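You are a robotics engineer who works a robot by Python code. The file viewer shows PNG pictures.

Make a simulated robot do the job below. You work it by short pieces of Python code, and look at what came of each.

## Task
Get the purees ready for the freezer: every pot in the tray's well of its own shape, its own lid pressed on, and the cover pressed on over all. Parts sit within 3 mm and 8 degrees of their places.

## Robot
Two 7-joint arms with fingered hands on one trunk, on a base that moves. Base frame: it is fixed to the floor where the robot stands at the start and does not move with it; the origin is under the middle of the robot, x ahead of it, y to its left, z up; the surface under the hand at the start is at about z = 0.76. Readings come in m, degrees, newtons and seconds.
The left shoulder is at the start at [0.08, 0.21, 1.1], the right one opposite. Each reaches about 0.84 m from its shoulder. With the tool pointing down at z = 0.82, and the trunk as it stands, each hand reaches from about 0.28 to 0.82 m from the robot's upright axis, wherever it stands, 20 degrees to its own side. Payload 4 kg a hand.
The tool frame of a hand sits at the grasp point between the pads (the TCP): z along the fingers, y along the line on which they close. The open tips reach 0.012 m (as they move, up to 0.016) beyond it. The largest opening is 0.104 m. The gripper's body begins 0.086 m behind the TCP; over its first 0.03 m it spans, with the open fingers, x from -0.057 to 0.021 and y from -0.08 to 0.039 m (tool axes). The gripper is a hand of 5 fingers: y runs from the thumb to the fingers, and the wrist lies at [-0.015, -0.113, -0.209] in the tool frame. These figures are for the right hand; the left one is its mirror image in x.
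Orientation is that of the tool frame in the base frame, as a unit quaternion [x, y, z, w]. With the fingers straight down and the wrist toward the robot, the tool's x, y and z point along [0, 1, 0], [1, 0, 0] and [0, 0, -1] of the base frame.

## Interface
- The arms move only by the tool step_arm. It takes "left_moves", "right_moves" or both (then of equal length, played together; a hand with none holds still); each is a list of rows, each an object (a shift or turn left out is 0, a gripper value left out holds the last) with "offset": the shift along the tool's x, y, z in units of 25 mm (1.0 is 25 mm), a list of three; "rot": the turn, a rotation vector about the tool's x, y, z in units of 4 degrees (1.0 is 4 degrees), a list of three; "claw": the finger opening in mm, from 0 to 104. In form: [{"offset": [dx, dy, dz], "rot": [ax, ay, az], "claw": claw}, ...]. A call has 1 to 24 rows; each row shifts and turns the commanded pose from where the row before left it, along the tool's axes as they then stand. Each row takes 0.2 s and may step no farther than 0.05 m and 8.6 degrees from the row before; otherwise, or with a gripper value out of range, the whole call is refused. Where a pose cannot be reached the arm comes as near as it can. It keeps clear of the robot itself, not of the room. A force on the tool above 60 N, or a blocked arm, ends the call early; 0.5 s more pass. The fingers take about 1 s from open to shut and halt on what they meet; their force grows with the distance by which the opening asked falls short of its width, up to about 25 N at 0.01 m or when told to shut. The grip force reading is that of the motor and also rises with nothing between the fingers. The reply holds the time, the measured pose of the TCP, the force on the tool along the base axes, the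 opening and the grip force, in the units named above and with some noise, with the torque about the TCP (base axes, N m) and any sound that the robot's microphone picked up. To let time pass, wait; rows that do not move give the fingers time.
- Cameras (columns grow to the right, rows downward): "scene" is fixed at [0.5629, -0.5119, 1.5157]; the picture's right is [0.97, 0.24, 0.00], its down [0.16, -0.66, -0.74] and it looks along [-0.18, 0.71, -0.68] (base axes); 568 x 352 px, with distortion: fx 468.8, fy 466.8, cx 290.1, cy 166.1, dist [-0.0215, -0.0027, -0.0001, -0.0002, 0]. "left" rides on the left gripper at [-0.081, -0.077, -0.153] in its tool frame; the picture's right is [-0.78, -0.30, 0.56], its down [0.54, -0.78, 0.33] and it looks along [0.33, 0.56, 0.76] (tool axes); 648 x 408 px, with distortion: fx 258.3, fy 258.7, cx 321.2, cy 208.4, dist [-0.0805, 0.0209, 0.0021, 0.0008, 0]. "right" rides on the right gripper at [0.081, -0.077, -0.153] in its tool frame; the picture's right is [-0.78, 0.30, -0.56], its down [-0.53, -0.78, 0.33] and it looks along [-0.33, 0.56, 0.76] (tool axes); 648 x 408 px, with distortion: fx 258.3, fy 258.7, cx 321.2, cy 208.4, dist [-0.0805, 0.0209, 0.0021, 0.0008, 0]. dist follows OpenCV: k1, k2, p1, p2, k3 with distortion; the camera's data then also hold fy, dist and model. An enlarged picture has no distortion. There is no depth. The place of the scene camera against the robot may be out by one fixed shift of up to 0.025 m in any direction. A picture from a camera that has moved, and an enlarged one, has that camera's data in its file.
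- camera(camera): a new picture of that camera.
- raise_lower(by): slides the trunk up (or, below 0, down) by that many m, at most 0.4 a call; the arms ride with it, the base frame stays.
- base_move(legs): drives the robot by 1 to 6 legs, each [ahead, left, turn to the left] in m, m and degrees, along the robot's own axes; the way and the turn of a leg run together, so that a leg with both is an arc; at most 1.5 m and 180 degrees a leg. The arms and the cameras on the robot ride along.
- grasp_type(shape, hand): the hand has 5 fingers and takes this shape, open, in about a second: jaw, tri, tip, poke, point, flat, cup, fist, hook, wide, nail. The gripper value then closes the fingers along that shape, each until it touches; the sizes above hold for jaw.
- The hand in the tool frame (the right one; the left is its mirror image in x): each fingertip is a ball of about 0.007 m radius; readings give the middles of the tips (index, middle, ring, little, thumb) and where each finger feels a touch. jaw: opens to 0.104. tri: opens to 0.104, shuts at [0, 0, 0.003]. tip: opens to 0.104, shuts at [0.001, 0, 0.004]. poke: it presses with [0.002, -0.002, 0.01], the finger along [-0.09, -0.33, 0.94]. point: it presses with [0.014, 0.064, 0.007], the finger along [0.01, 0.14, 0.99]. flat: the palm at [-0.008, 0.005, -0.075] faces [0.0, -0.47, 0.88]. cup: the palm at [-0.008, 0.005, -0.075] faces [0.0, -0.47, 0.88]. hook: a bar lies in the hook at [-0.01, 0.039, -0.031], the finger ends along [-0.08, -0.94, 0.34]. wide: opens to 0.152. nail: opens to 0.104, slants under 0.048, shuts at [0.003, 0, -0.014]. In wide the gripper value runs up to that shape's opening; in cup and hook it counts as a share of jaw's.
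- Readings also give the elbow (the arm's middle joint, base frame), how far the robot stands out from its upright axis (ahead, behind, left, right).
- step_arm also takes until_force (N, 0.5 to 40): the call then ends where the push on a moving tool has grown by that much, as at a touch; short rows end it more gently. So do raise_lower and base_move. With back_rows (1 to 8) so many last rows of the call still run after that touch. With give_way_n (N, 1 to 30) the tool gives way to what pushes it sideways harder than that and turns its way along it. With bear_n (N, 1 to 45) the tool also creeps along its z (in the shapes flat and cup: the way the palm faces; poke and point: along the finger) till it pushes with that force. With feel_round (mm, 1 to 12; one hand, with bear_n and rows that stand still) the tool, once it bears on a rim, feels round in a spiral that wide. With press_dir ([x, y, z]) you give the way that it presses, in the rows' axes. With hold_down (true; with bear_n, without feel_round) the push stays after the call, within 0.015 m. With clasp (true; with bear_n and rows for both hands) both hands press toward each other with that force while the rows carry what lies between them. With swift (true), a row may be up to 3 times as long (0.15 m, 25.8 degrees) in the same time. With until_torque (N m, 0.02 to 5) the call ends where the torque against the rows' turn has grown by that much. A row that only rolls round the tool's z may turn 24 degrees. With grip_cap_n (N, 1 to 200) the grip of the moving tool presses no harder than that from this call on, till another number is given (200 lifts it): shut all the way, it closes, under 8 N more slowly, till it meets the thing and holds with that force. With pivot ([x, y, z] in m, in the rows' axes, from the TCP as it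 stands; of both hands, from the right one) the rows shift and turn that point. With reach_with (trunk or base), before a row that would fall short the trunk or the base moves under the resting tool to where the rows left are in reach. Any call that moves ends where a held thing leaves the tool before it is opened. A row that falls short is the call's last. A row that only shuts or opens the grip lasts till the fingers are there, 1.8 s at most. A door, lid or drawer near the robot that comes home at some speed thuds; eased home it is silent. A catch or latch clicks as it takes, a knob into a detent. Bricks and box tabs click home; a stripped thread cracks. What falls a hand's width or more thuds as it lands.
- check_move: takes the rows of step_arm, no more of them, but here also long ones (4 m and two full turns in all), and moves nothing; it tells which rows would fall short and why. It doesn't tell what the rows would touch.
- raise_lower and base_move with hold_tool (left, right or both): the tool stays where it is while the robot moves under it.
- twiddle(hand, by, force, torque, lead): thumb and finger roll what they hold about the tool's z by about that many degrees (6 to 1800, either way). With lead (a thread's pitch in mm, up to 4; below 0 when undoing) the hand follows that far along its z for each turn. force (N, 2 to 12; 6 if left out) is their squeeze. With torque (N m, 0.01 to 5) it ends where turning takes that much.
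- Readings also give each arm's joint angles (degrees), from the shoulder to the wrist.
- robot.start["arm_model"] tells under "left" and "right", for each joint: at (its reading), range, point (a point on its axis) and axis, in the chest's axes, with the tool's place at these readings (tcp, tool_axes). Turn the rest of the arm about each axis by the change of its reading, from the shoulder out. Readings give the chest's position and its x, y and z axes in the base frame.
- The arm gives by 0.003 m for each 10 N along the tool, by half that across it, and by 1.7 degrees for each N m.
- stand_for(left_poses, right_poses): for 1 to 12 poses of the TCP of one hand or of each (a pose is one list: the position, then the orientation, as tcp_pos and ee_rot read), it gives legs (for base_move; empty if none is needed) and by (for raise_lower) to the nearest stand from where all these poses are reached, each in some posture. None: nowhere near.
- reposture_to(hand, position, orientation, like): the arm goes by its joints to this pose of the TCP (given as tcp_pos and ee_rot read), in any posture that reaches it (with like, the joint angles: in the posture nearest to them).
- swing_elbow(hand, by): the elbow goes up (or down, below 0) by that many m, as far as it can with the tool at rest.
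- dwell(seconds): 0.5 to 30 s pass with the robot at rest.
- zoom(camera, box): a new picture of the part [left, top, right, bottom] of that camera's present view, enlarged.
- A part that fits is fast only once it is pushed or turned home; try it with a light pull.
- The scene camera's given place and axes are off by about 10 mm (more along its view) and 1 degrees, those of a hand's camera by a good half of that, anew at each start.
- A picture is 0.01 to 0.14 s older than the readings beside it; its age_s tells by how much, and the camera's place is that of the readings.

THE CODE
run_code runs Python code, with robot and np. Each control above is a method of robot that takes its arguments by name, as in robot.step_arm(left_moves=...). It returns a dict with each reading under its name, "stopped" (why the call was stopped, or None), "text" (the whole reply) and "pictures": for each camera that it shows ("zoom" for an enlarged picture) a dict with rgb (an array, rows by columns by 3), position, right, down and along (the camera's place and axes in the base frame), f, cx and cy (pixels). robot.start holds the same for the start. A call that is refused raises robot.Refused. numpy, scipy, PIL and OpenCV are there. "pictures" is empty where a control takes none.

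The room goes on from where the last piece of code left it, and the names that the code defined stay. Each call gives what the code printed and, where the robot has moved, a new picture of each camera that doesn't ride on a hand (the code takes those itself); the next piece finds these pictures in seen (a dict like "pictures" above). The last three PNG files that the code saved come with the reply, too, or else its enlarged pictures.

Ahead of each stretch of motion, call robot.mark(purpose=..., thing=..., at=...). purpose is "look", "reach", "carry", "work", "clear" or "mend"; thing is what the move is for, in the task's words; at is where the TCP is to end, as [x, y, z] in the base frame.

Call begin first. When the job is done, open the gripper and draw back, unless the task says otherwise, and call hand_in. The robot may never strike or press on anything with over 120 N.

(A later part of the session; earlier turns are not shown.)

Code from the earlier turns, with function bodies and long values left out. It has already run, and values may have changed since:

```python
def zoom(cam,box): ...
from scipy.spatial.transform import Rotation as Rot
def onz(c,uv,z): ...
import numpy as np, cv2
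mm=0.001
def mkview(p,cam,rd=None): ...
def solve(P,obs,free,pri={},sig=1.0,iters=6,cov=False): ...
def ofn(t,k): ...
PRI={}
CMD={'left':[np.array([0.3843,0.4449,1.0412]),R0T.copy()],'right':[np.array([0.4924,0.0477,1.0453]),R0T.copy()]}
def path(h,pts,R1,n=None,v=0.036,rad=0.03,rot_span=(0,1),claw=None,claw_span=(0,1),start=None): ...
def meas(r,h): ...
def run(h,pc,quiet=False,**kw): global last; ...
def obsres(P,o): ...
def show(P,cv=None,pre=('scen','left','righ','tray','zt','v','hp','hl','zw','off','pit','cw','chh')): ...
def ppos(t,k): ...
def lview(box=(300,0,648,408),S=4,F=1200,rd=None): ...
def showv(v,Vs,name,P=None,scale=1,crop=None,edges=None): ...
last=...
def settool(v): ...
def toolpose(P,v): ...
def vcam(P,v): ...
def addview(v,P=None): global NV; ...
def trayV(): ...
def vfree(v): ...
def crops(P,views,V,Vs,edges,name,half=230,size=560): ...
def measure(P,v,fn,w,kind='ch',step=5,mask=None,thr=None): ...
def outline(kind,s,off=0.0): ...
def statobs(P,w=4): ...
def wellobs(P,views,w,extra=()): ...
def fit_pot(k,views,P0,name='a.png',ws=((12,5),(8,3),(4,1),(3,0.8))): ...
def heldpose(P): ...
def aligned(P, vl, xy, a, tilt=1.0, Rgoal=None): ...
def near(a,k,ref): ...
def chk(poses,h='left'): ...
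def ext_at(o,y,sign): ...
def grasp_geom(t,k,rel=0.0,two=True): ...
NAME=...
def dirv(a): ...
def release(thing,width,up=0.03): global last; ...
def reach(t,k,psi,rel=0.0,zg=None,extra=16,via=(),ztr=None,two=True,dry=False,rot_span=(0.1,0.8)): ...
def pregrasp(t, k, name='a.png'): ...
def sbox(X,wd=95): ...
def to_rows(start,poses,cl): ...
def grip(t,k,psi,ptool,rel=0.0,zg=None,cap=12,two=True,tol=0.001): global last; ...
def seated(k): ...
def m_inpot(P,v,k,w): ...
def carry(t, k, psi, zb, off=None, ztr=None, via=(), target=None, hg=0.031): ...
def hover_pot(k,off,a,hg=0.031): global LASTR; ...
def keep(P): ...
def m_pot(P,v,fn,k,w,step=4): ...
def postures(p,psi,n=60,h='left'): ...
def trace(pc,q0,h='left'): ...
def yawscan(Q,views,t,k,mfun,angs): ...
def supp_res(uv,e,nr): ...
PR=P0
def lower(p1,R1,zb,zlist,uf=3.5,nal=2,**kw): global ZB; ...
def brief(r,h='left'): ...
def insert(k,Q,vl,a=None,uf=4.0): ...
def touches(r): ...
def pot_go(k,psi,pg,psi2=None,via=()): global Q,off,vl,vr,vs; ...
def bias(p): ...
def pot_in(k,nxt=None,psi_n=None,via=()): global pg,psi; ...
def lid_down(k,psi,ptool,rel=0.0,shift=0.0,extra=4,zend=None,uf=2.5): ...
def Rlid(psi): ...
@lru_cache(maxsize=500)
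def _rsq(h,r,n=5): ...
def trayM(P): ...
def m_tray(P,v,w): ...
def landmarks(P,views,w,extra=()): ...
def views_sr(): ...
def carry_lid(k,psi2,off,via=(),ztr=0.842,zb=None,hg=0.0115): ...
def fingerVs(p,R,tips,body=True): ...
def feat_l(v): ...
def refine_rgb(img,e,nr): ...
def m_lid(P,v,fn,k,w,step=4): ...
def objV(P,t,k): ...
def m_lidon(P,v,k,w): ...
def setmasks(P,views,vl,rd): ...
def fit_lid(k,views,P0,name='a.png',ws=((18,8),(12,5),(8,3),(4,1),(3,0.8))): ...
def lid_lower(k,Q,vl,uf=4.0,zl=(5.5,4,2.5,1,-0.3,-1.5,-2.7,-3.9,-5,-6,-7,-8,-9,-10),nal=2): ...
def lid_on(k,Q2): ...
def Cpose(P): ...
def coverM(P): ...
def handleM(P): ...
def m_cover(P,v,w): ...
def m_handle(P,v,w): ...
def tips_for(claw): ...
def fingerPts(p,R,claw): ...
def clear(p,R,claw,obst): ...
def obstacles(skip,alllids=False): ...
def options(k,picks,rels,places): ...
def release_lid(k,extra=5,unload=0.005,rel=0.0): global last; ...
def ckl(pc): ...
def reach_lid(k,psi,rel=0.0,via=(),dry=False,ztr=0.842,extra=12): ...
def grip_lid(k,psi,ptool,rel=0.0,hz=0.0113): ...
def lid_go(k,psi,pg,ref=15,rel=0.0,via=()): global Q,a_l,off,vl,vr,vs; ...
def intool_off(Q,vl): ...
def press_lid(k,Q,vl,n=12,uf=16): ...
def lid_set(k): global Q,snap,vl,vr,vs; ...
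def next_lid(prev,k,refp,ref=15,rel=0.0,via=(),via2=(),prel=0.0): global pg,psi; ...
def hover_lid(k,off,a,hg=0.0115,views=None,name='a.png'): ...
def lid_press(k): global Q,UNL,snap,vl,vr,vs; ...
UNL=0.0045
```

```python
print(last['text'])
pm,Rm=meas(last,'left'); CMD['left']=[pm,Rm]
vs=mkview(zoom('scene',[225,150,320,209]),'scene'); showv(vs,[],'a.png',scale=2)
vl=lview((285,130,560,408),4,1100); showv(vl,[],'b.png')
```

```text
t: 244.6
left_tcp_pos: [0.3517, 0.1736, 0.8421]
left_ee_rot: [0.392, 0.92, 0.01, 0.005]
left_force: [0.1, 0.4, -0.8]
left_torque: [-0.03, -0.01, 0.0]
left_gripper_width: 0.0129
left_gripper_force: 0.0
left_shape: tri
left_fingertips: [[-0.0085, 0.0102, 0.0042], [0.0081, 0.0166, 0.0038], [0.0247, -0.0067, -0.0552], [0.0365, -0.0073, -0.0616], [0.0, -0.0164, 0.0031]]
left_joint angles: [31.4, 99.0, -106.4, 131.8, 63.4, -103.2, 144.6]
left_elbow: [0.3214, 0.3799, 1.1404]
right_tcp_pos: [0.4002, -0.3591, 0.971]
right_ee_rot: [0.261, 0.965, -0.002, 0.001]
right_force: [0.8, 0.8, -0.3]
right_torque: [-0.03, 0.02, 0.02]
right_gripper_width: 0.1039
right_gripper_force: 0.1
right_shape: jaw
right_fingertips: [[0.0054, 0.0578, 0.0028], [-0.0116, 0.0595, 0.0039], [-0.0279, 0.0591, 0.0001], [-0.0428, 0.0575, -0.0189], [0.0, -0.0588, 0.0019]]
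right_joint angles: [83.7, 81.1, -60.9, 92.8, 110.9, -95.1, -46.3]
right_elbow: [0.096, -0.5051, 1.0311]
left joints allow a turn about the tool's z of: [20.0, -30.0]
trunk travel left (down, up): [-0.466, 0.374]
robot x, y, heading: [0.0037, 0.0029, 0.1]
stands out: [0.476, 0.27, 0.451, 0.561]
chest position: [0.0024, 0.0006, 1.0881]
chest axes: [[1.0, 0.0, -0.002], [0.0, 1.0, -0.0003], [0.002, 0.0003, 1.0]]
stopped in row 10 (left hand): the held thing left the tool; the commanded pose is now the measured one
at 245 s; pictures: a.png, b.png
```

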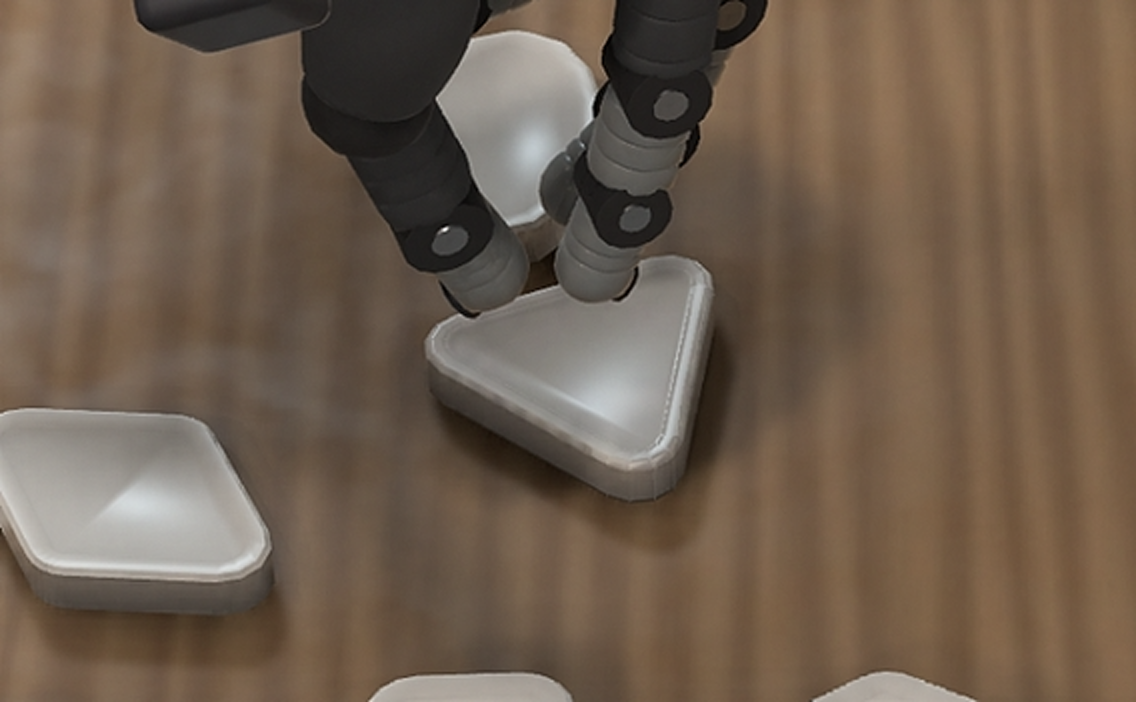

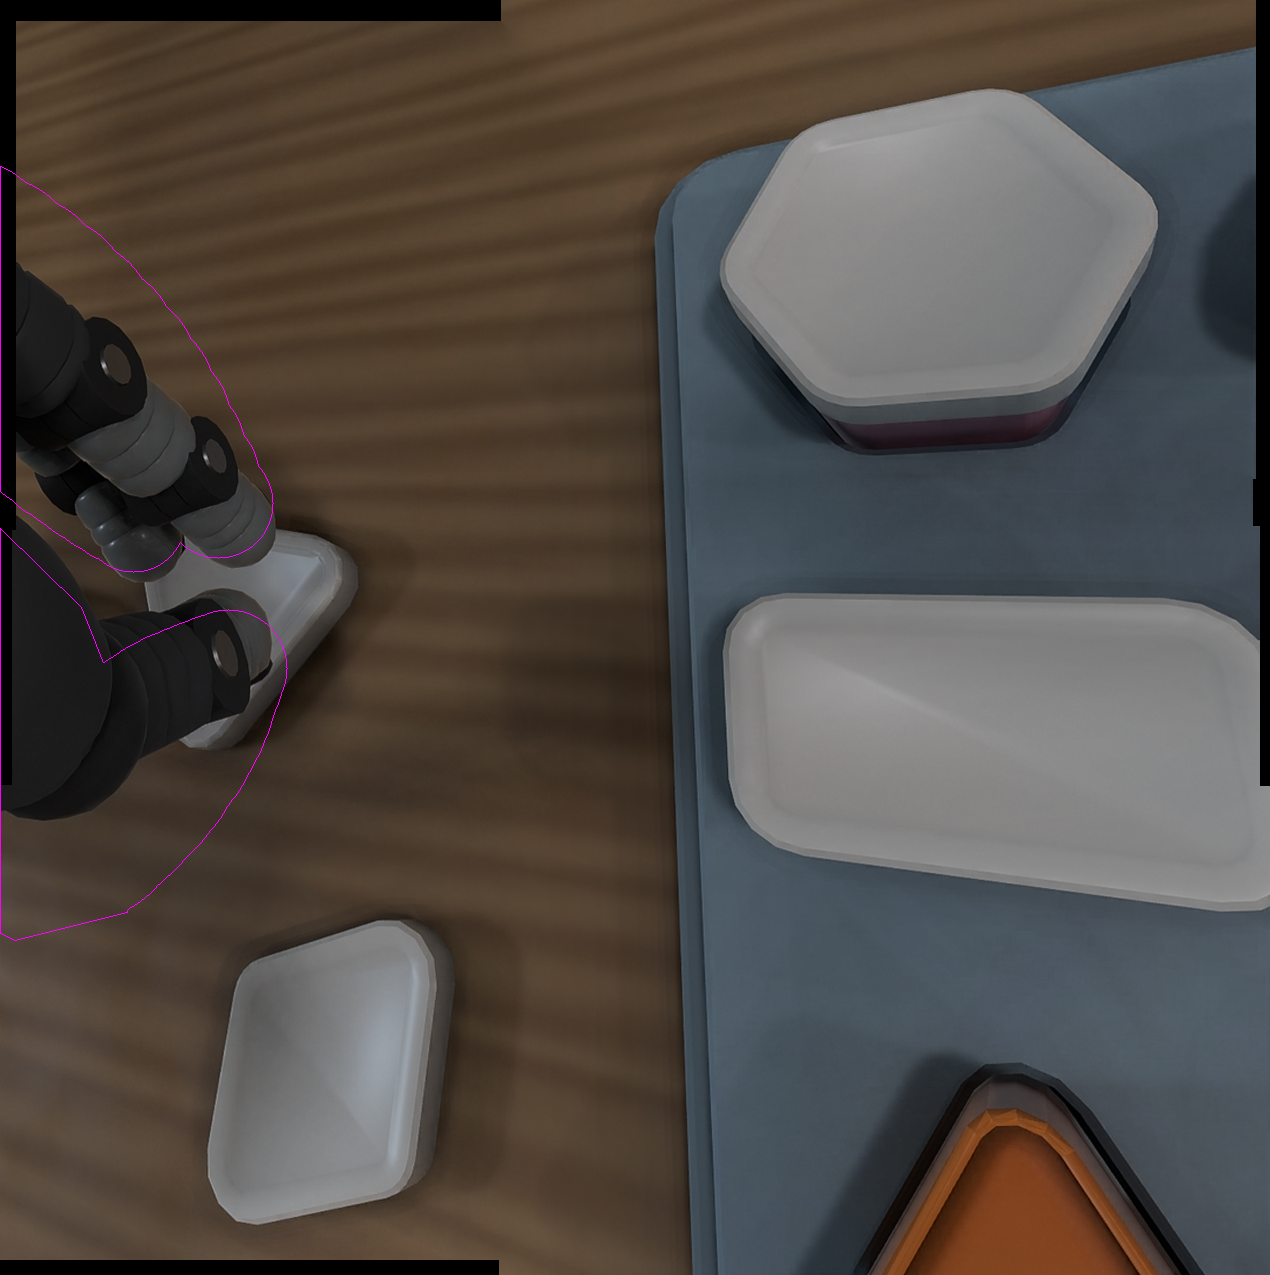

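```python
P=dict(PR); addview(vl,P); settool(vl); setmasks(P,(vl,vs),vl,last)
for ww,sg in((14,6),(8,3),(4,1)):
    ob=landmarks(P,(vl,),ww)+[o for o in[measure(P,vl,ofn('lid','rho'),ww)] if o]
    P=solve(P,ob,vfree(vl),PRI,sg,4)
pt,Rt_=toolpose(P,vl); print((pt-pm)*1000,np.degrees(Rot.from_matrix(Rt_@Rm.T).as_rotvec()),[(o.get('name'),len(o['e']),float(np.median(np.abs(obsres(P,o))).round(2))) for o in ob])
c=vcam(P,vs); vv=[onz(c,np.array(u)/2,0.77) for u in((427,345),(700,262),(655,468))]; cen=np.mean(vv,0); print(cen,[np.degrees(np.arctan2(*(v-cen)[1::-1])) for v in vv])
P['lid.tri.x'],P['lid.tri.y']=cen[:2]*1000; P['lid.tri.a']=np.degrees(np.arctan2(*(vv[1]-cen)[1::-1]))
setmasks(P,(vl,vs),vl,last)
for ww,sg in((14,6),(8,3),(4,1),(3,0.8)):
    ob=[o for v in(vs,vl) for k in('tri','ov','rho') for o in[measure(P,v,ofn('lid',k),ww)] if o]
    P,cv_=solve(P,ob,[f'lid.{k}.{c}' for k in('tri','ov','rho') for c in 'xya'],{f'lid.{k}.{c}':(PR[f'lid.{k}.{c}'],2) for k in('ov','rho') for c in 'xya'},sg,4,True)
show(P,cv_,('lid.tri','lid.ov','lid.rho')); show(PR,None,('lid.ov','lid.rho'))
showv(vs,[objV(P,'lid',k) for k in('tri','ov','rho')],'a.png',P,scale=2,edges=ob)
for c in 'xya': PR[f'lid.tri.{c}']=P[f'lid.tri.{c}']
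CMD['left']=[pt,Rt_]; pc_=pt
xy,a_=ppos('lid','tri')
for ref in(6,126,-114):
    ps=near(a_+180,'tri',ref); yc,wd=grasp_geom('lid','tri',180); g=np.r_[xy+dirv(ps)*yc,0.7715]
    print(round(ps,1),yc,wd,clear(g,Rlid(ps),wd*1000+10,obstacles('tri')),chk([([*xy,0.815],ps),(g,ps)])[:100])
```

```text
[ 0.90337097 -1.78994843 -1.07205755] [ 0.05821394  0.11973054 -0.14680684] [(('left', 'rect'), 319, 0.16), (('left', 'hex'), 299, 0.18), (None, 182, 0.4)]
[0.34975994 0.2118685  0.77      ] [np.float64(-173.85436894954486), np.float64(65.18957665643313), np.float64(-54.90292388179596)]
lid.tri.x=348.79±0.11 lid.tri.y=213.00±0.10 lid.tri.a=65.13±0.39 lid.rho.x=271.50±0.05 lid.rho.y=159.02±0.04 lid.rho.a=68.28±0.17 lid.ov.x=318.22±2.00 lid.ov.y=267.50±2.00 lid.ov.a=12.38±2.00
lid.rho.x=271.44 lid.rho.y=159.07 lid.rho.a=68.22 lid.ov.x=318.22 lid.ov.y=267.50 lid.ov.a=12.38
5.1 -0.005827156253087223 0.05309001956432949 [(21.7, 'lid.ov'), (24.3, 'lid.rho'), (72.9, 'tray')] every row is in reach
125.1 -0.005827156253087223 0.05309001956432949 [(-6.3, 'lid.ov'), (42.6, 'tray'), (47.9, 'lid.rho')] left hand would fall short: row 1, 2 (row 1: joint 6, 7 at its end (1 is at the shoulder); short by 
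-114.9 -0.005827156253087223 0.05309001956432949 [(19.8, 'lid.ov'), (23.1, 'lid.rho'), (48.5, 'tray')] left hand would fall short: row 1 (row 1: the arm would meet the robot's body; short by 0.026 m and
at 245 s; pictures: scene, a.png
```

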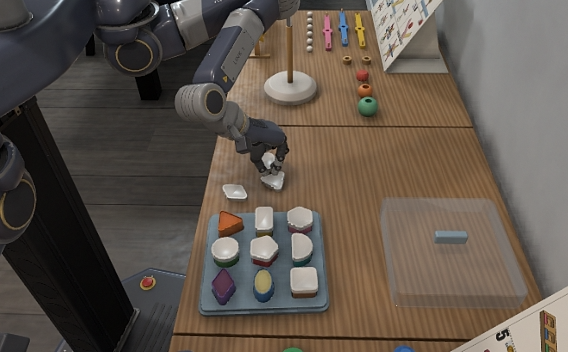

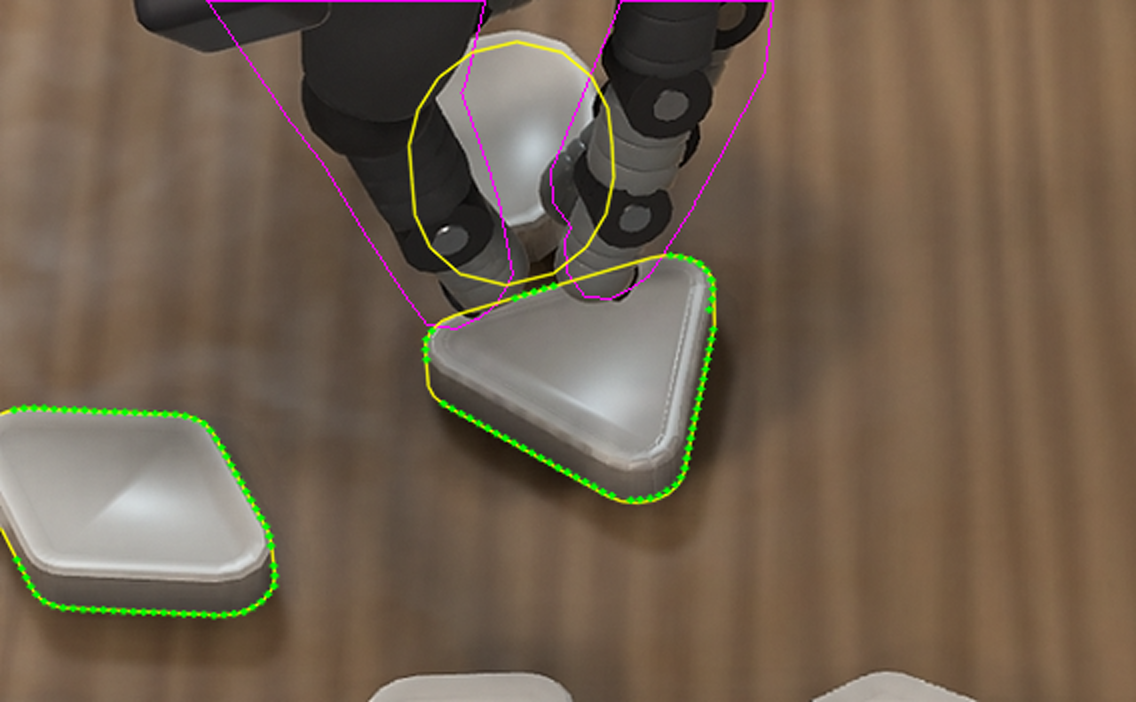

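```python
psi=near(a_+180,'tri',6); yc,wd=grasp_geom('lid','tri',180); g=xy+dirv(psi)*(yc+0.0005); zg=PR['zt']*mm+0.0175
robot.mark(purpose='mend',thing='triangular lid',at=[g[0],g[1],0.7715])
pc=path('left',[[g[0],g[1],0.81],[g[0],g[1],zg]],Rlid(psi),v=0.02,rad=0.03,rot_span=(0,0.75),claw=wd*1000+12)
print(len(pc[0]),ckl(pc))
r=run('left',pc); print(r['left_elbow'],r['left_joint angles'])
pg=pregrasp('lid','tri')
```

```text
10 every row is in reach
t=247.4 left p=[344.3 213.3 777.7] psi=4.94 dp=[ 0.8  0.8 -0. ] dR=[ 0.04 -0.24 -0.19] F=[-0.3, 0.8, 0.7] T=[0.01, -0.02, -0.04] w=0.067 gf=0.2 stopped= []
[0.2077, 0.481, 1.1338] [62.1, 94.2, -133.5, 137.5, 14.1, -65.0, 109.4]
in tool frame [-0.8  4.9 18.7] tool-CMD [-0.1  0.8  1. ] n 238 0.3
at 247 s; pictures: scene, a.png
```

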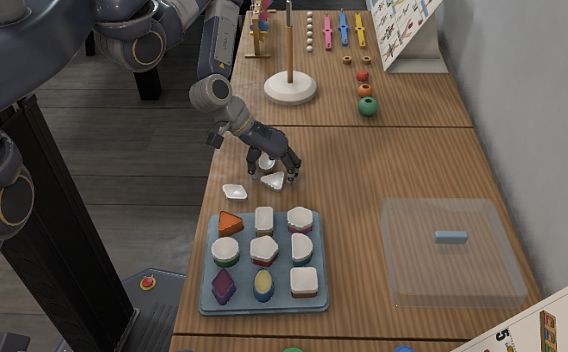

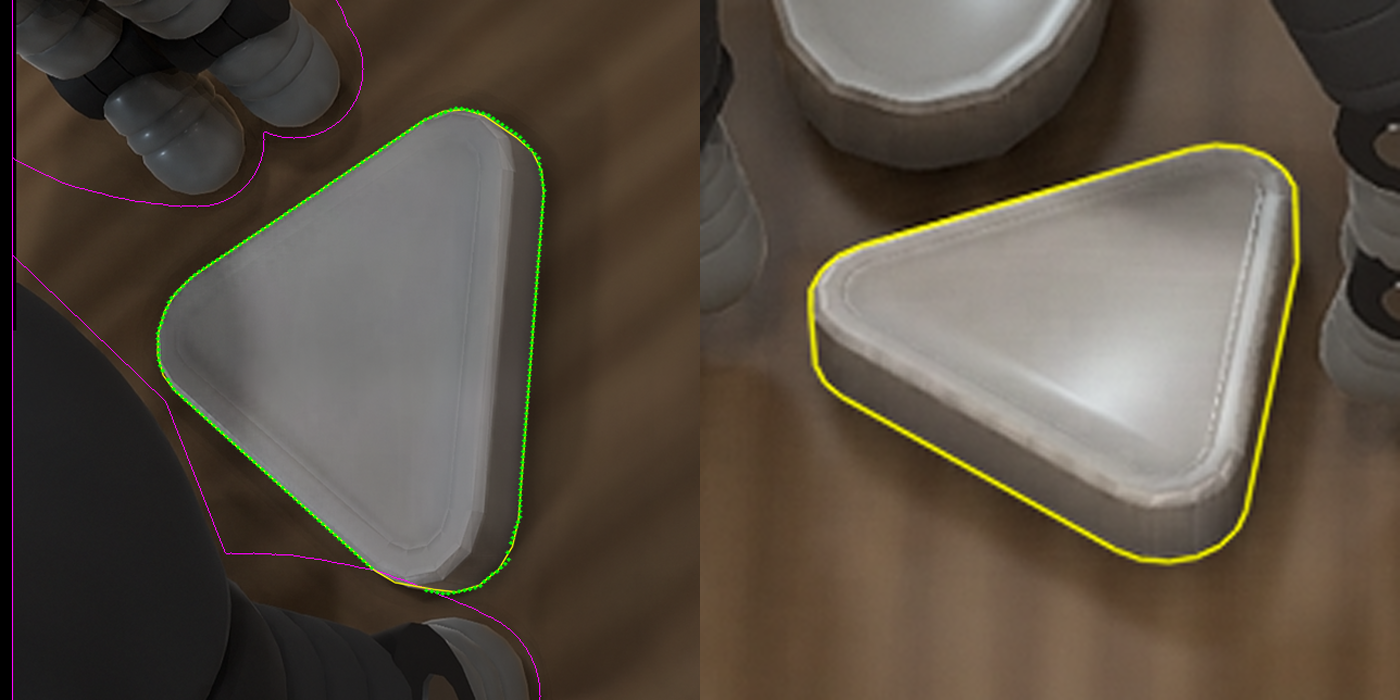

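```python
r=grip_lid('tri',psi,pg,180,hz=0.0109)
vg=lview((275,185,440,335),5,1400); vs=mkview(zoom('scene',sbox(np.r_[ppos('lid','tri')[0],0.77])),'scene')
crops(PR,(vg,vs),objV(PR,'lid','tri'),[objV(PR,'lid','tri')],[],'a.png',size=700)
```

```text
t=248.9 left p=[342.6 210.9 772.8] psi=5.03 dp=[-1.1 -1.6  1.7] dR=[-0.07  0.32 -0.1 ] F=[-1.3, 0.9, 8.1] T=[0.0, 0.33, 0.01] w=0.0473 gf=11.9 stopped= ['left_mean force: [-1.8, -0.22, 7.86]', 'left_touch: [[-0.0082, 0.0238, 0.0039], [0.0078, 0.0239, 0.0049], -, -, [-0.0012, -0.0336, 0.0068]]']
[[-0.0081, 0.0289, 0.0039], [0.0075, 0.0294, 0.0046], [0.0246, -0.0064, -0.0628], [0.0355, -0.0072, -0.0677], [0.0001, -0.0336, 0.0038]]
at 249 s; pictures: scene, a.png
```

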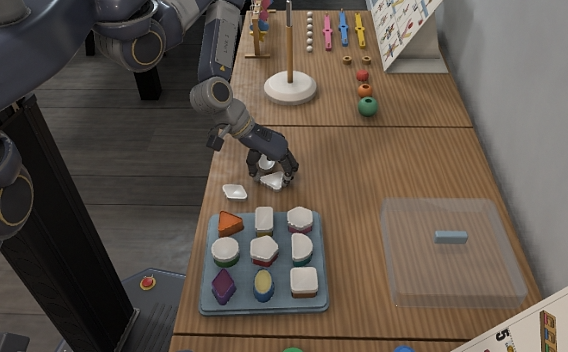

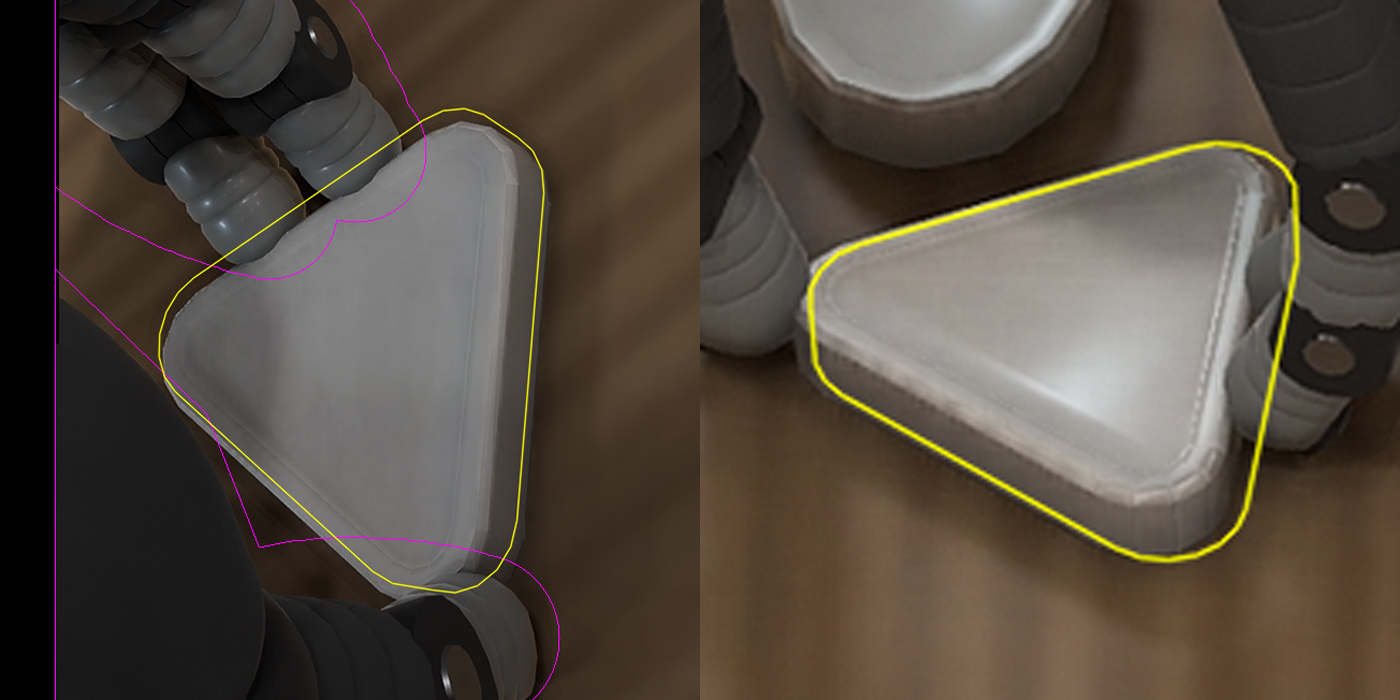

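```python
p0,R=CMD['left']; pxy,pa=ppos('pot','tri')
robot.mark(purpose='carry',thing='triangular lid',at=[pxy[0],pxy[1],0.809])
r=run('left',([(p0+[0,0,0.004],R),(p0+[0,0,0.011],R),(p0+[0,0,0.016],R)],[None]*3)); print(r['left_fingertips'])
vg=lview((275,185,440,335),5,1400); vs=mkview(zoom('scene',sbox(np.r_[ppos('lid','tri')[0],0.78])),'scene')
crops(PR,(vg,vs),objV(PR,'lid','tri')+[0,0,0.014],[objV(PR,'lid','tri')+[0,0,0.014]],[],'a.png',size=700)
```

```text
t=249.9 left p=[343.1 213.3 786.7] psi=5.19 dp=[-0.6  0.8 -0.4] dR=[-0.12 -0.41  0.06] F=[0.2, -0.1, 0.5] T=[0.03, 0.0, 0.0] w=0.0464 gf=11.7 stopped= ['left_touch: [[-0.0078, 0.0247, 0.0043], [0.0082, 0.0253, 0.0041], -, -, [-0.0003, -0.0287, 0.004]]']
[[-0.0082, 0.03, 0.0034], [0.0081, 0.0299, 0.0041], [0.0245, -0.0045, -0.0648], [0.0375, -0.006, -0.0697], [0.0001, -0.0336, 0.0038]]
at 250 s; pictures: scene, a.png
```

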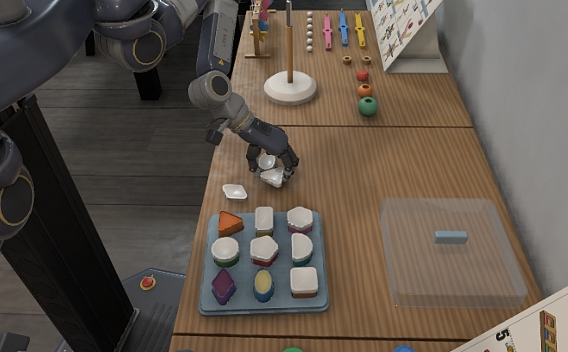

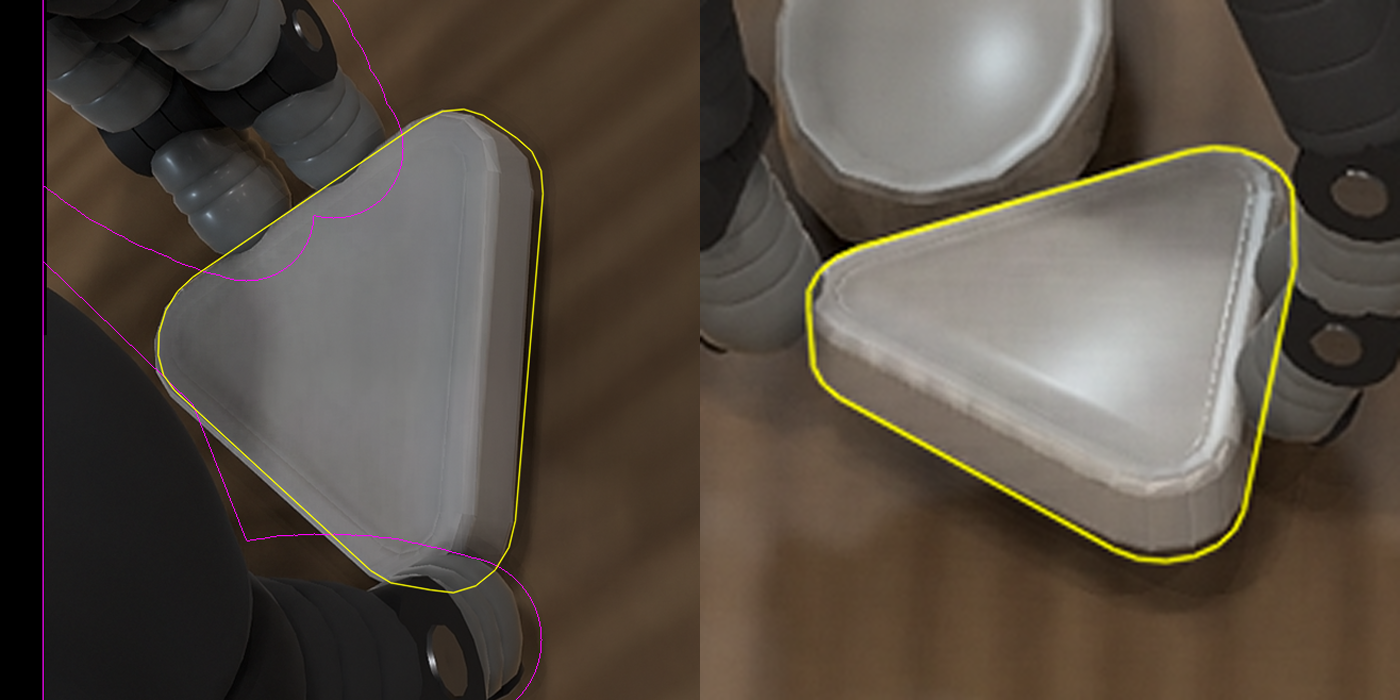

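```python
off=np.array([0.0,0.004]); psi2=near(pa+180,'tri',-45); a_l=psi2-180
r=carry_lid('tri',psi2,off,ztr=0.838)
if r is not None and not r['stopped']: Q,vl,vs,vr=hover_lid('tri',off,a_l)
```

```text
12 left hand would fall short: row 4, 5, 6 (row 4: the arm would meet the robot's body; short by 0.004 m and 1.0 degrees; another posture of the arm reaches the last pose; with reach_with the robot looks for a place from which the ro
at 250 s; pictures: scene
```

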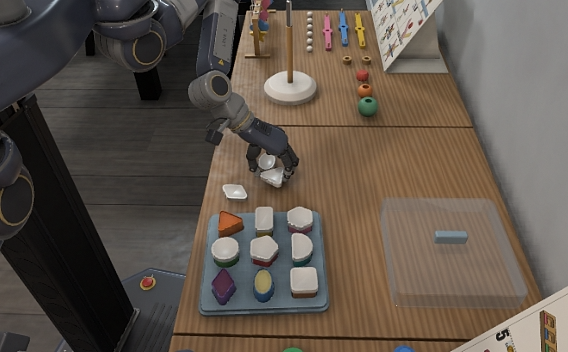

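```python
r=None
for via in ([0.355,0.15,0.838],[0.37,0.14,0.838],[0.39,0.13,0.838]):
    r=carry_lid('tri',psi2,off,ztr=0.838,via=(via,))
    if r is not None: break
if r is not None and not r['stopped']: Q,vl,vs,vr=hover_lid('tri',off,a_l)
```

```text
12 every row is in reach
t=253.4 left p=[293.4  52.7 822.4] psi=-45.08 dp=[ 1.3  0.1 -0.1] dR=[-0.19 -0.29 -0.19] F=[-0.6, 0.9, -1.2] T=[0.03, 0.0, 0.01] w=0.0465 gf=12.2 stopped= ['left_touch: [[-0.0073, 0.0244, 0.0042], [0.009, 0.0249, 0.003], -, -, [0.0019, -0.0288, 0.0041]]']
elbow [0.2696, 0.4404, 1.073] [46.9, 83.9, -114.0, 140.3, 32.3, -58.7, 64.6] [[-0.0082, 0.03, 0.0034], [0.0095, 0.0293, 0.0027], [0.0249, -0.0047, -0.066], [0.0375, -0.006, -0.0697], [0.0009, -0.0343, 0.003]]
tray shift [0.15, -0.07, -0.08] landmarks [('left', 7, 0.34), ('scene', 10, 0.16), ('right', 10, 0.17)]
tool-CMD [ 0.8  0.3 -0.4] [-0.15 -0.14 -0.09]
h.x=297.40±0.08 h.y=50.30±0.06 h.z=809.29±0.12 h.a=-224.76±0.18 h.rx=-0.83±0.29 h.ry=-1.65±0.26
[('left', 148, 297, 0.23), ('scene', 44, 127, 0.59), ('right', 73, 181, 0.33)]
in tool [ 1.29  4.65 12.95] lid-pot [ 2.47  0.36  6.29 -0.03]
at 253 s; pictures: scene, a.png
```

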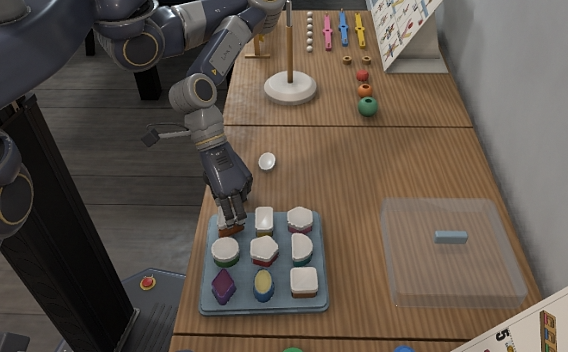

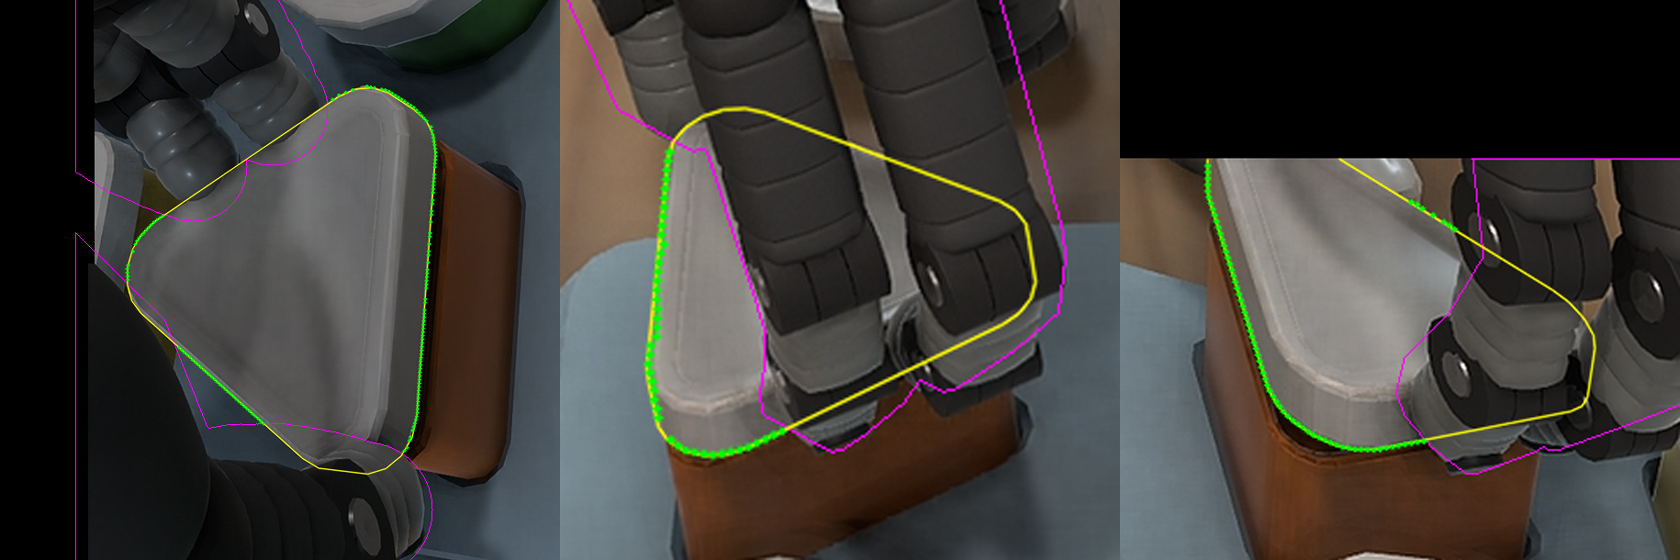

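```python
vo=mkview(zoom('scene',sbox(np.r_[ppos('lid','ov')[0],0.765])),'scene'); P=dict(PR); P['lid.ov.y']+=3
for ww,sg in((16,6),(8,3),(4,1),(3,0.8)):
    o=measure(P,vo,ofn('lid','ov'),ww); P,cv_=solve(P,[o],[f'lid.ov.{c}' for c in 'xya'],{},sg,4,True)
show(P,cv_,('lid.ov',)); print(len(o['e']),np.median(np.abs(obsres(P,o))))
for c in 'xya': PR[f'lid.ov.{c}']=Q[f'lid.ov.{c}']=P[f'lid.ov.{c}']
ok=lid_set('tri')
```

```text
lid.ov.x=315.70±0.15 lid.ov.y=270.78±0.23 lid.ov.a=9.09±0.94
67 0.1305654510068166
t=256.5 left p=[290.   51.8 809.1] psi=-45.08 dp=[0. 0. 0.] dR=[-0.18 -0.2  -0.22] F=[0.5, -0.3, 0.2] T=[-0.01, 0.0, 0.01] w=0.0473 gf=12.4 stopped=stopped in row 13 (left hand): the force on the tool changed by as much as was asked; the  ['left_touch: [[-0.0081, 0.0259, 0.0041], [0.0088, 0.0248, 0.0026], -, -, [0.0008, -0.0286, 0.0035]]']
base of held thing at z = 796.0
lid base - rim -7.0
tray shift [-0.01, 0.03, -0.0] landmarks [('left', 5, 0.34), ('scene', 9, 0.17), ('right', 9, 0.17)]
tool-CMD [-1.6 -0.1  0.3] [-0.17 -0.09 -0.1 ]
h.x=293.27±0.06 h.y=49.90±0.05 h.z=796.95±0.09 h.a=-224.71±0.17 h.rx=0.32±0.23 h.ry=-0.17±0.22
[('left', 168, 297, 0.27), ('scene', 42, 127, 1.21), ('right', 97, 180, 0.42)]
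in tool [ 1.3   4.57 12.35] lid-pot [-1.66  0.15 -6.06 -0.1 ]
t=259.2 left p=[288.5  51.3 805.4] psi=-45.23 dp=[-0.6 -1.   5.7] dR=[-0.3  -0.5  -0.37] F=[0.0, 1.2, 16.0] T=[0.02, 0.01, 0.0] w=0.0477 gf=12.5 stopped= ['left_touch: [[-0.0076, 0.0241, 0.0034], [0.0089, 0.0241, 0.0027], -, -, [0.0015, -0.0302, 0.0033]]', 'heard: snap']
tray shift [-0.01, 0.05, -0.01] landmarks [('left', 5, 0.32), ('scene', 9, 0.16), ('right', 9, 0.18)]
tool-CMD [ 0.2 -0.7  0. ] [-0.44 -0.39 -0.24]
h.x=293.39±0.07 h.y=49.75±0.06 h.z=796.81±0.09 h.a=-224.86±0.18 h.rx=0.27±0.24 h.ry=-0.26±0.24
[('left', 155, 301, 0.23), ('scene', 35, 127, 1.0), ('right', 88, 179, 0.34)]
in tool [1.62 4.11 8.93] lid-pot [-1.54 -0.   -6.2  -0.25]
SNAP
at 259 s; pictures: scene, a.png, b.png
```

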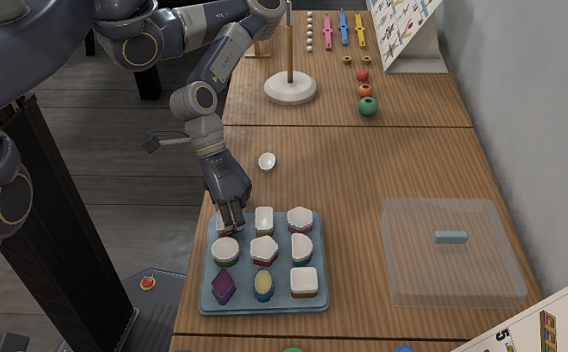

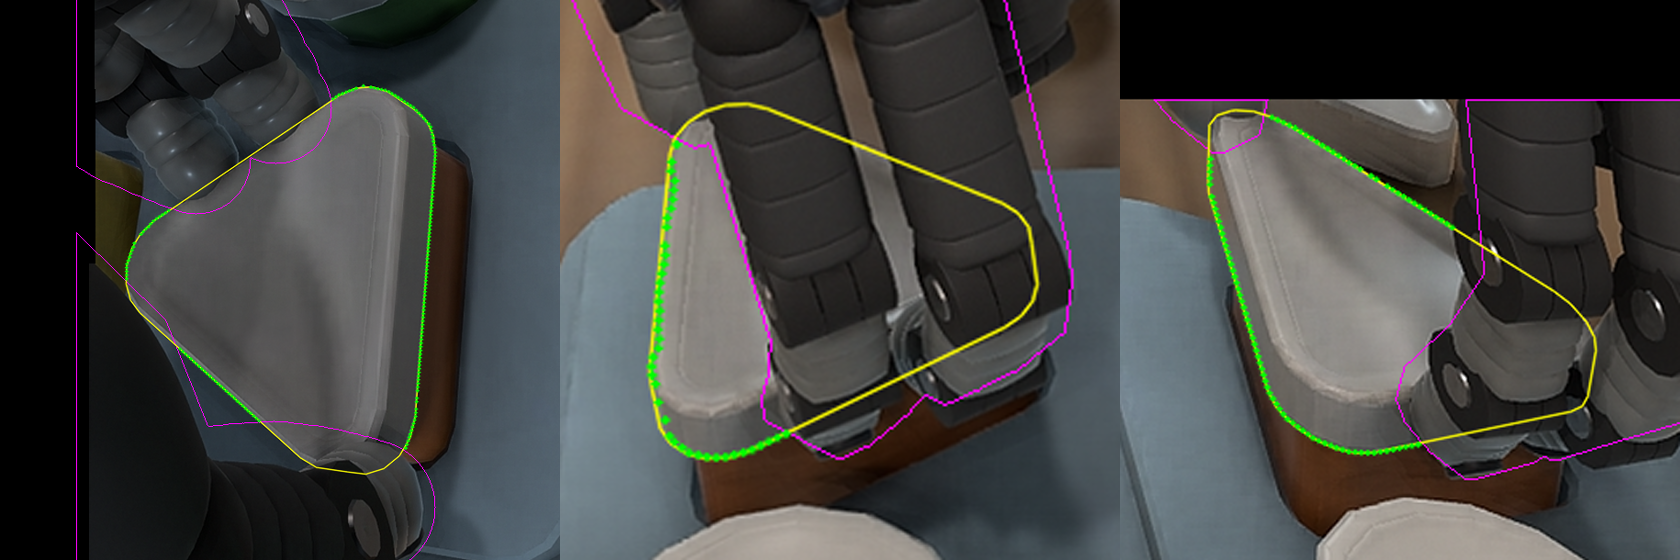

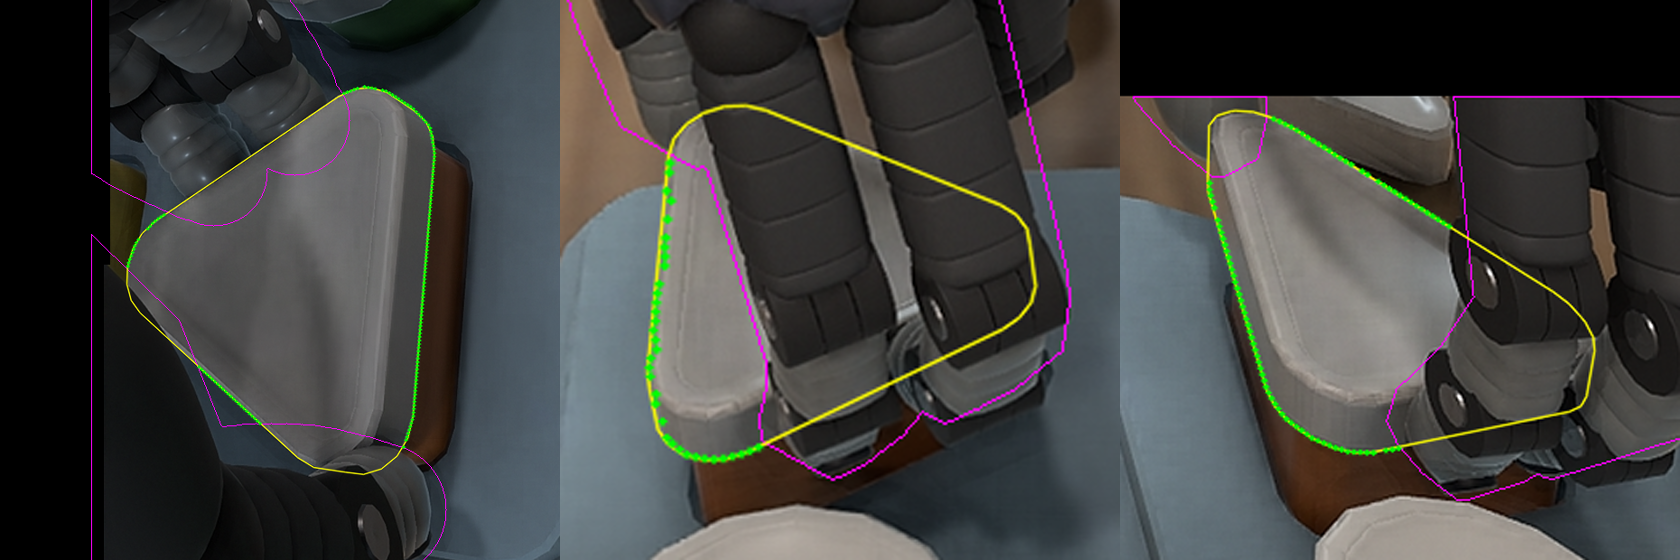

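```python
LAT={'rho':-0.003}
def gpoint(k,psi,rel,dy):
    xy,a_=ppos('lid',k); yc,wd=grasp_geom('lid',k,rel); return xy+dirv(psi)*(yc+dy)+dirv(psi+90)*LAT.get(k,0),wd
def reach_lid(k,psi,rel=0.0,via=(),dry=False,ztr=0.842,extra=12):
    g,wd=gpoint(k,psi,rel,0.0005); zg=PR['zt']*mm+0.0185; p0=CMD['left'][0]
    pts=[[p0[0],p0[1],ztr]]+[list(v) for v in via]+[[g[0],g[1],ztr],[g[0],g[1],zg]]
    L=np.linalg.norm(np.diff(np.array([p0]+pts),axis=0),axis=1).sum()
    pc=path('left',pts,Rlid(psi),v=0.036,rad=0.03,rot_span=(0.035/L,1-0.045/L),claw=wd*1000+extra,claw_span=(0.06/L,1))
    ob=obstacles(k); cur=last['left_gripper_width']*1000
    cl=[clear(p,R,c or cur,ob)[0] for (p,R),c in list(zip(*pc))[2:]]
    t_=ckl(pc); print(len(pc[0]),t_[:130],'least clearance',min(cl))
    if dry or not t_.startswith('every'): return None
    robot.mark(purpose='reach',thing=NAME[k]+' lid',at=[g[0],g[1],PR['zt']*mm+0.0115])
    r=run('left',pc); print('elbow',r['left_elbow'],r['left_joint angles']); return r
def grip_lid(k,psi,ptool,rel=0.0,hz=0.0113):
    g,wd=gpoint(k,psi,rel,0.0007); g=np.r_[g,PR['zt']*mm+hz]
    CMD['left'][0]=ptool.copy(); R=CMD['left'][1]; m=g+[0,0,0.3*(ptool[2]-g[2])]
    r=run('left',([(m,R),(g,R),(g,R),(g,R)],[round(wd*1000+4),None,None,0]),grip_cap_n=12); print(r['left_fingertips']); return r
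for via in((),([0.36,0.15,0.838],),([0.39,0.17,0.838],)):
    print(via); reach_lid('ov',ppos('lid','ov')[1],via=via,dry=True,ztr=0.838)
for via in((),([0.33,0.11,0.838],),([0.36,0.12,0.838],)):
    print(via); reach_lid('rho',ppos('lid','rho')[1]-31,-31,via=via,dry=True,ztr=0.838)
print(ckl(path('left',[[0.29,0.05,0.838],[0.3157,0.2708,0.838],[0.3157,0.2708,0.772]],Rlid(-170.9))))
print(PR['rho.a'],PR['rho.b'])
```

```text
()
12 left hand would fall short: row 4, 5, 6, 7 (row 4: the arm would meet the robot's body; short by 0.024 m and 6.0 degrees; another  least clearance (19.7, 'lid.tri')
([0.36, 0.15, 0.838],)
12 left hand would fall short: row 9 (row 9: the arm would meet the robot's body; short by 0.019 m and 4.0 degrees; another posture o least clearance (19.3, 'lid.rect')
([0.39, 0.17, 0.838],)
12 every row is in reach least clearance (19.3, 'lid.rect')
()
21 left hand would fall short: row 7, 8, 9, 10, 11, 12, 13 (row 7: the arm would meet the robot's body; short by 0.01 m and 7.0 degre least clearance (1.4, 'lid.tri')
([0.33, 0.11, 0.838],)
19 left hand would fall short: row 11, 12, 13 (row 11: the arm would meet the robot's body; short by 0.012 m and 7.0 degrees; another least clearance (4.9, 'lid.tri')
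([0.36, 0.12, 0.838],)
18 every row is in reach least clearance (10.5, 'lid.tri')
every row is in reach
14.11455487796518 24.325426236875895
at 259 s; pictures: scene
```

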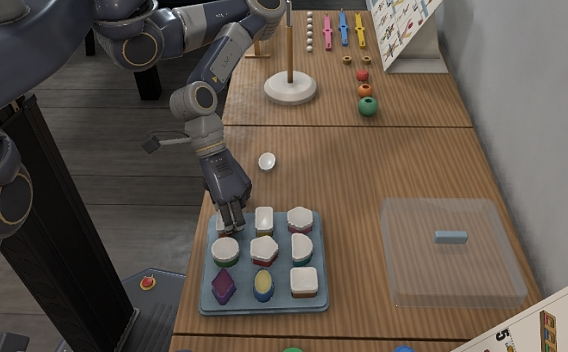

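```python
def lid_go(k,psi,pg,ref=15,rel=0.0,vias=((),)):
    global Q,vl,vs,vr,off,a_l
    r=grip_lid(k,psi,pg,rel); yc,wd=grasp_geom('lid',k,rel); off=np.array([0.0005-LAT.get(k,0),-yc-0.0008]); t=touches(r); f=r['left_fingertips']
    if not(t[4] and t[0] and t[1] and r['left_gripper_width']>wd-0.0105 and abs(f[0][1]-f[1][1])<0.003): print('grip doubtful'); return False
    psi2=near(ppos('pot',k)[1]+rel,k,ref); a_l=psi2-rel
    for via in vias:
        r=carry_lid(k,psi2,off,via=via,ztr=0.838)
        if r is not None: break
    if r is None or r['stopped']: return False
    Q,vl,vs,vr=hover_lid(k,off,a_l); return True
release_lid('tri',unload=UNL,rel=180)
psi=ppos('lid','ov')[1]
for via in(([0.39,0.17,0.838],),([0.40,0.19,0.838],)):
    r=reach_lid('ov',psi,via=via,ztr=0.838)
    if r is not None: break
if r is not None and not r['stopped']:
    pg=pregrasp('lid','ov','c.png')
    if np.linalg.norm(pg-CMD['left'][0])<0.005: lid_go('ov',psi,pg,vias=((),([0.38,0.21,0.838],),([0.40,0.22,0.838],)))
```

```text
t=260.1 left p=[290.4  51.8 805. ] psi=-45.08 dp=[ 1.3 -0.5 -0.2] dR=[-0.12 -0.05 -0.22] F=[-0.6, -0.3, -0.6] T=[-0.01, 0.03, 0.01] w=0.0543 gf=0.0 stopped= []
12 every row is in reach least clearance (19.3, 'lid.rect')
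t=263.1 left p=[317.3 270.7 776.6] psi=9.01 dp=[ 1.6 -0.1 -2.1] dR=[-0.01 -0.08 -0.08] F=[0.9, -0.3, 0.1] T=[0.01, -0.01, -0.02] w=0.052 gf=0.0 stopped= []
elbow [0.0206, 0.4999, 1.0547] [99.0, 78.8, -130.7, 138.8, 12.1, -58.3, 74.9]
in tool frame [-0.9 -0.7 16.7] tool-CMD [ 0.1  0.9 -1.8] n 168 0.38
t=264.4 left p=[316.6 271.2 772.5] psi=8.92 dp=[0.7 0.4 1. ] dR=[ 0.05  0.17 -0.17] F=[-0.5, -0.3, 1.5] T=[0.0, 0.06, -0.02] w=0.0375 gf=11.9 stopped= ['left_mean force: [0.4, 0.05, 1.21]', 'left_touch: [-, [0.0077, 0.0177, 0.004], -, -, [-0.0031, -0.0271, 0.0087]]']
[[-0.0085, 0.0268, 0.0041], [0.0089, 0.024, 0.0034], [0.0253, -0.0073, -0.0547], [0.0367, -0.0071, -0.0621], [-0.0001, -0.0283, 0.0035]]
grip doubtful
at 264 s; pictures: scene, c.png
```

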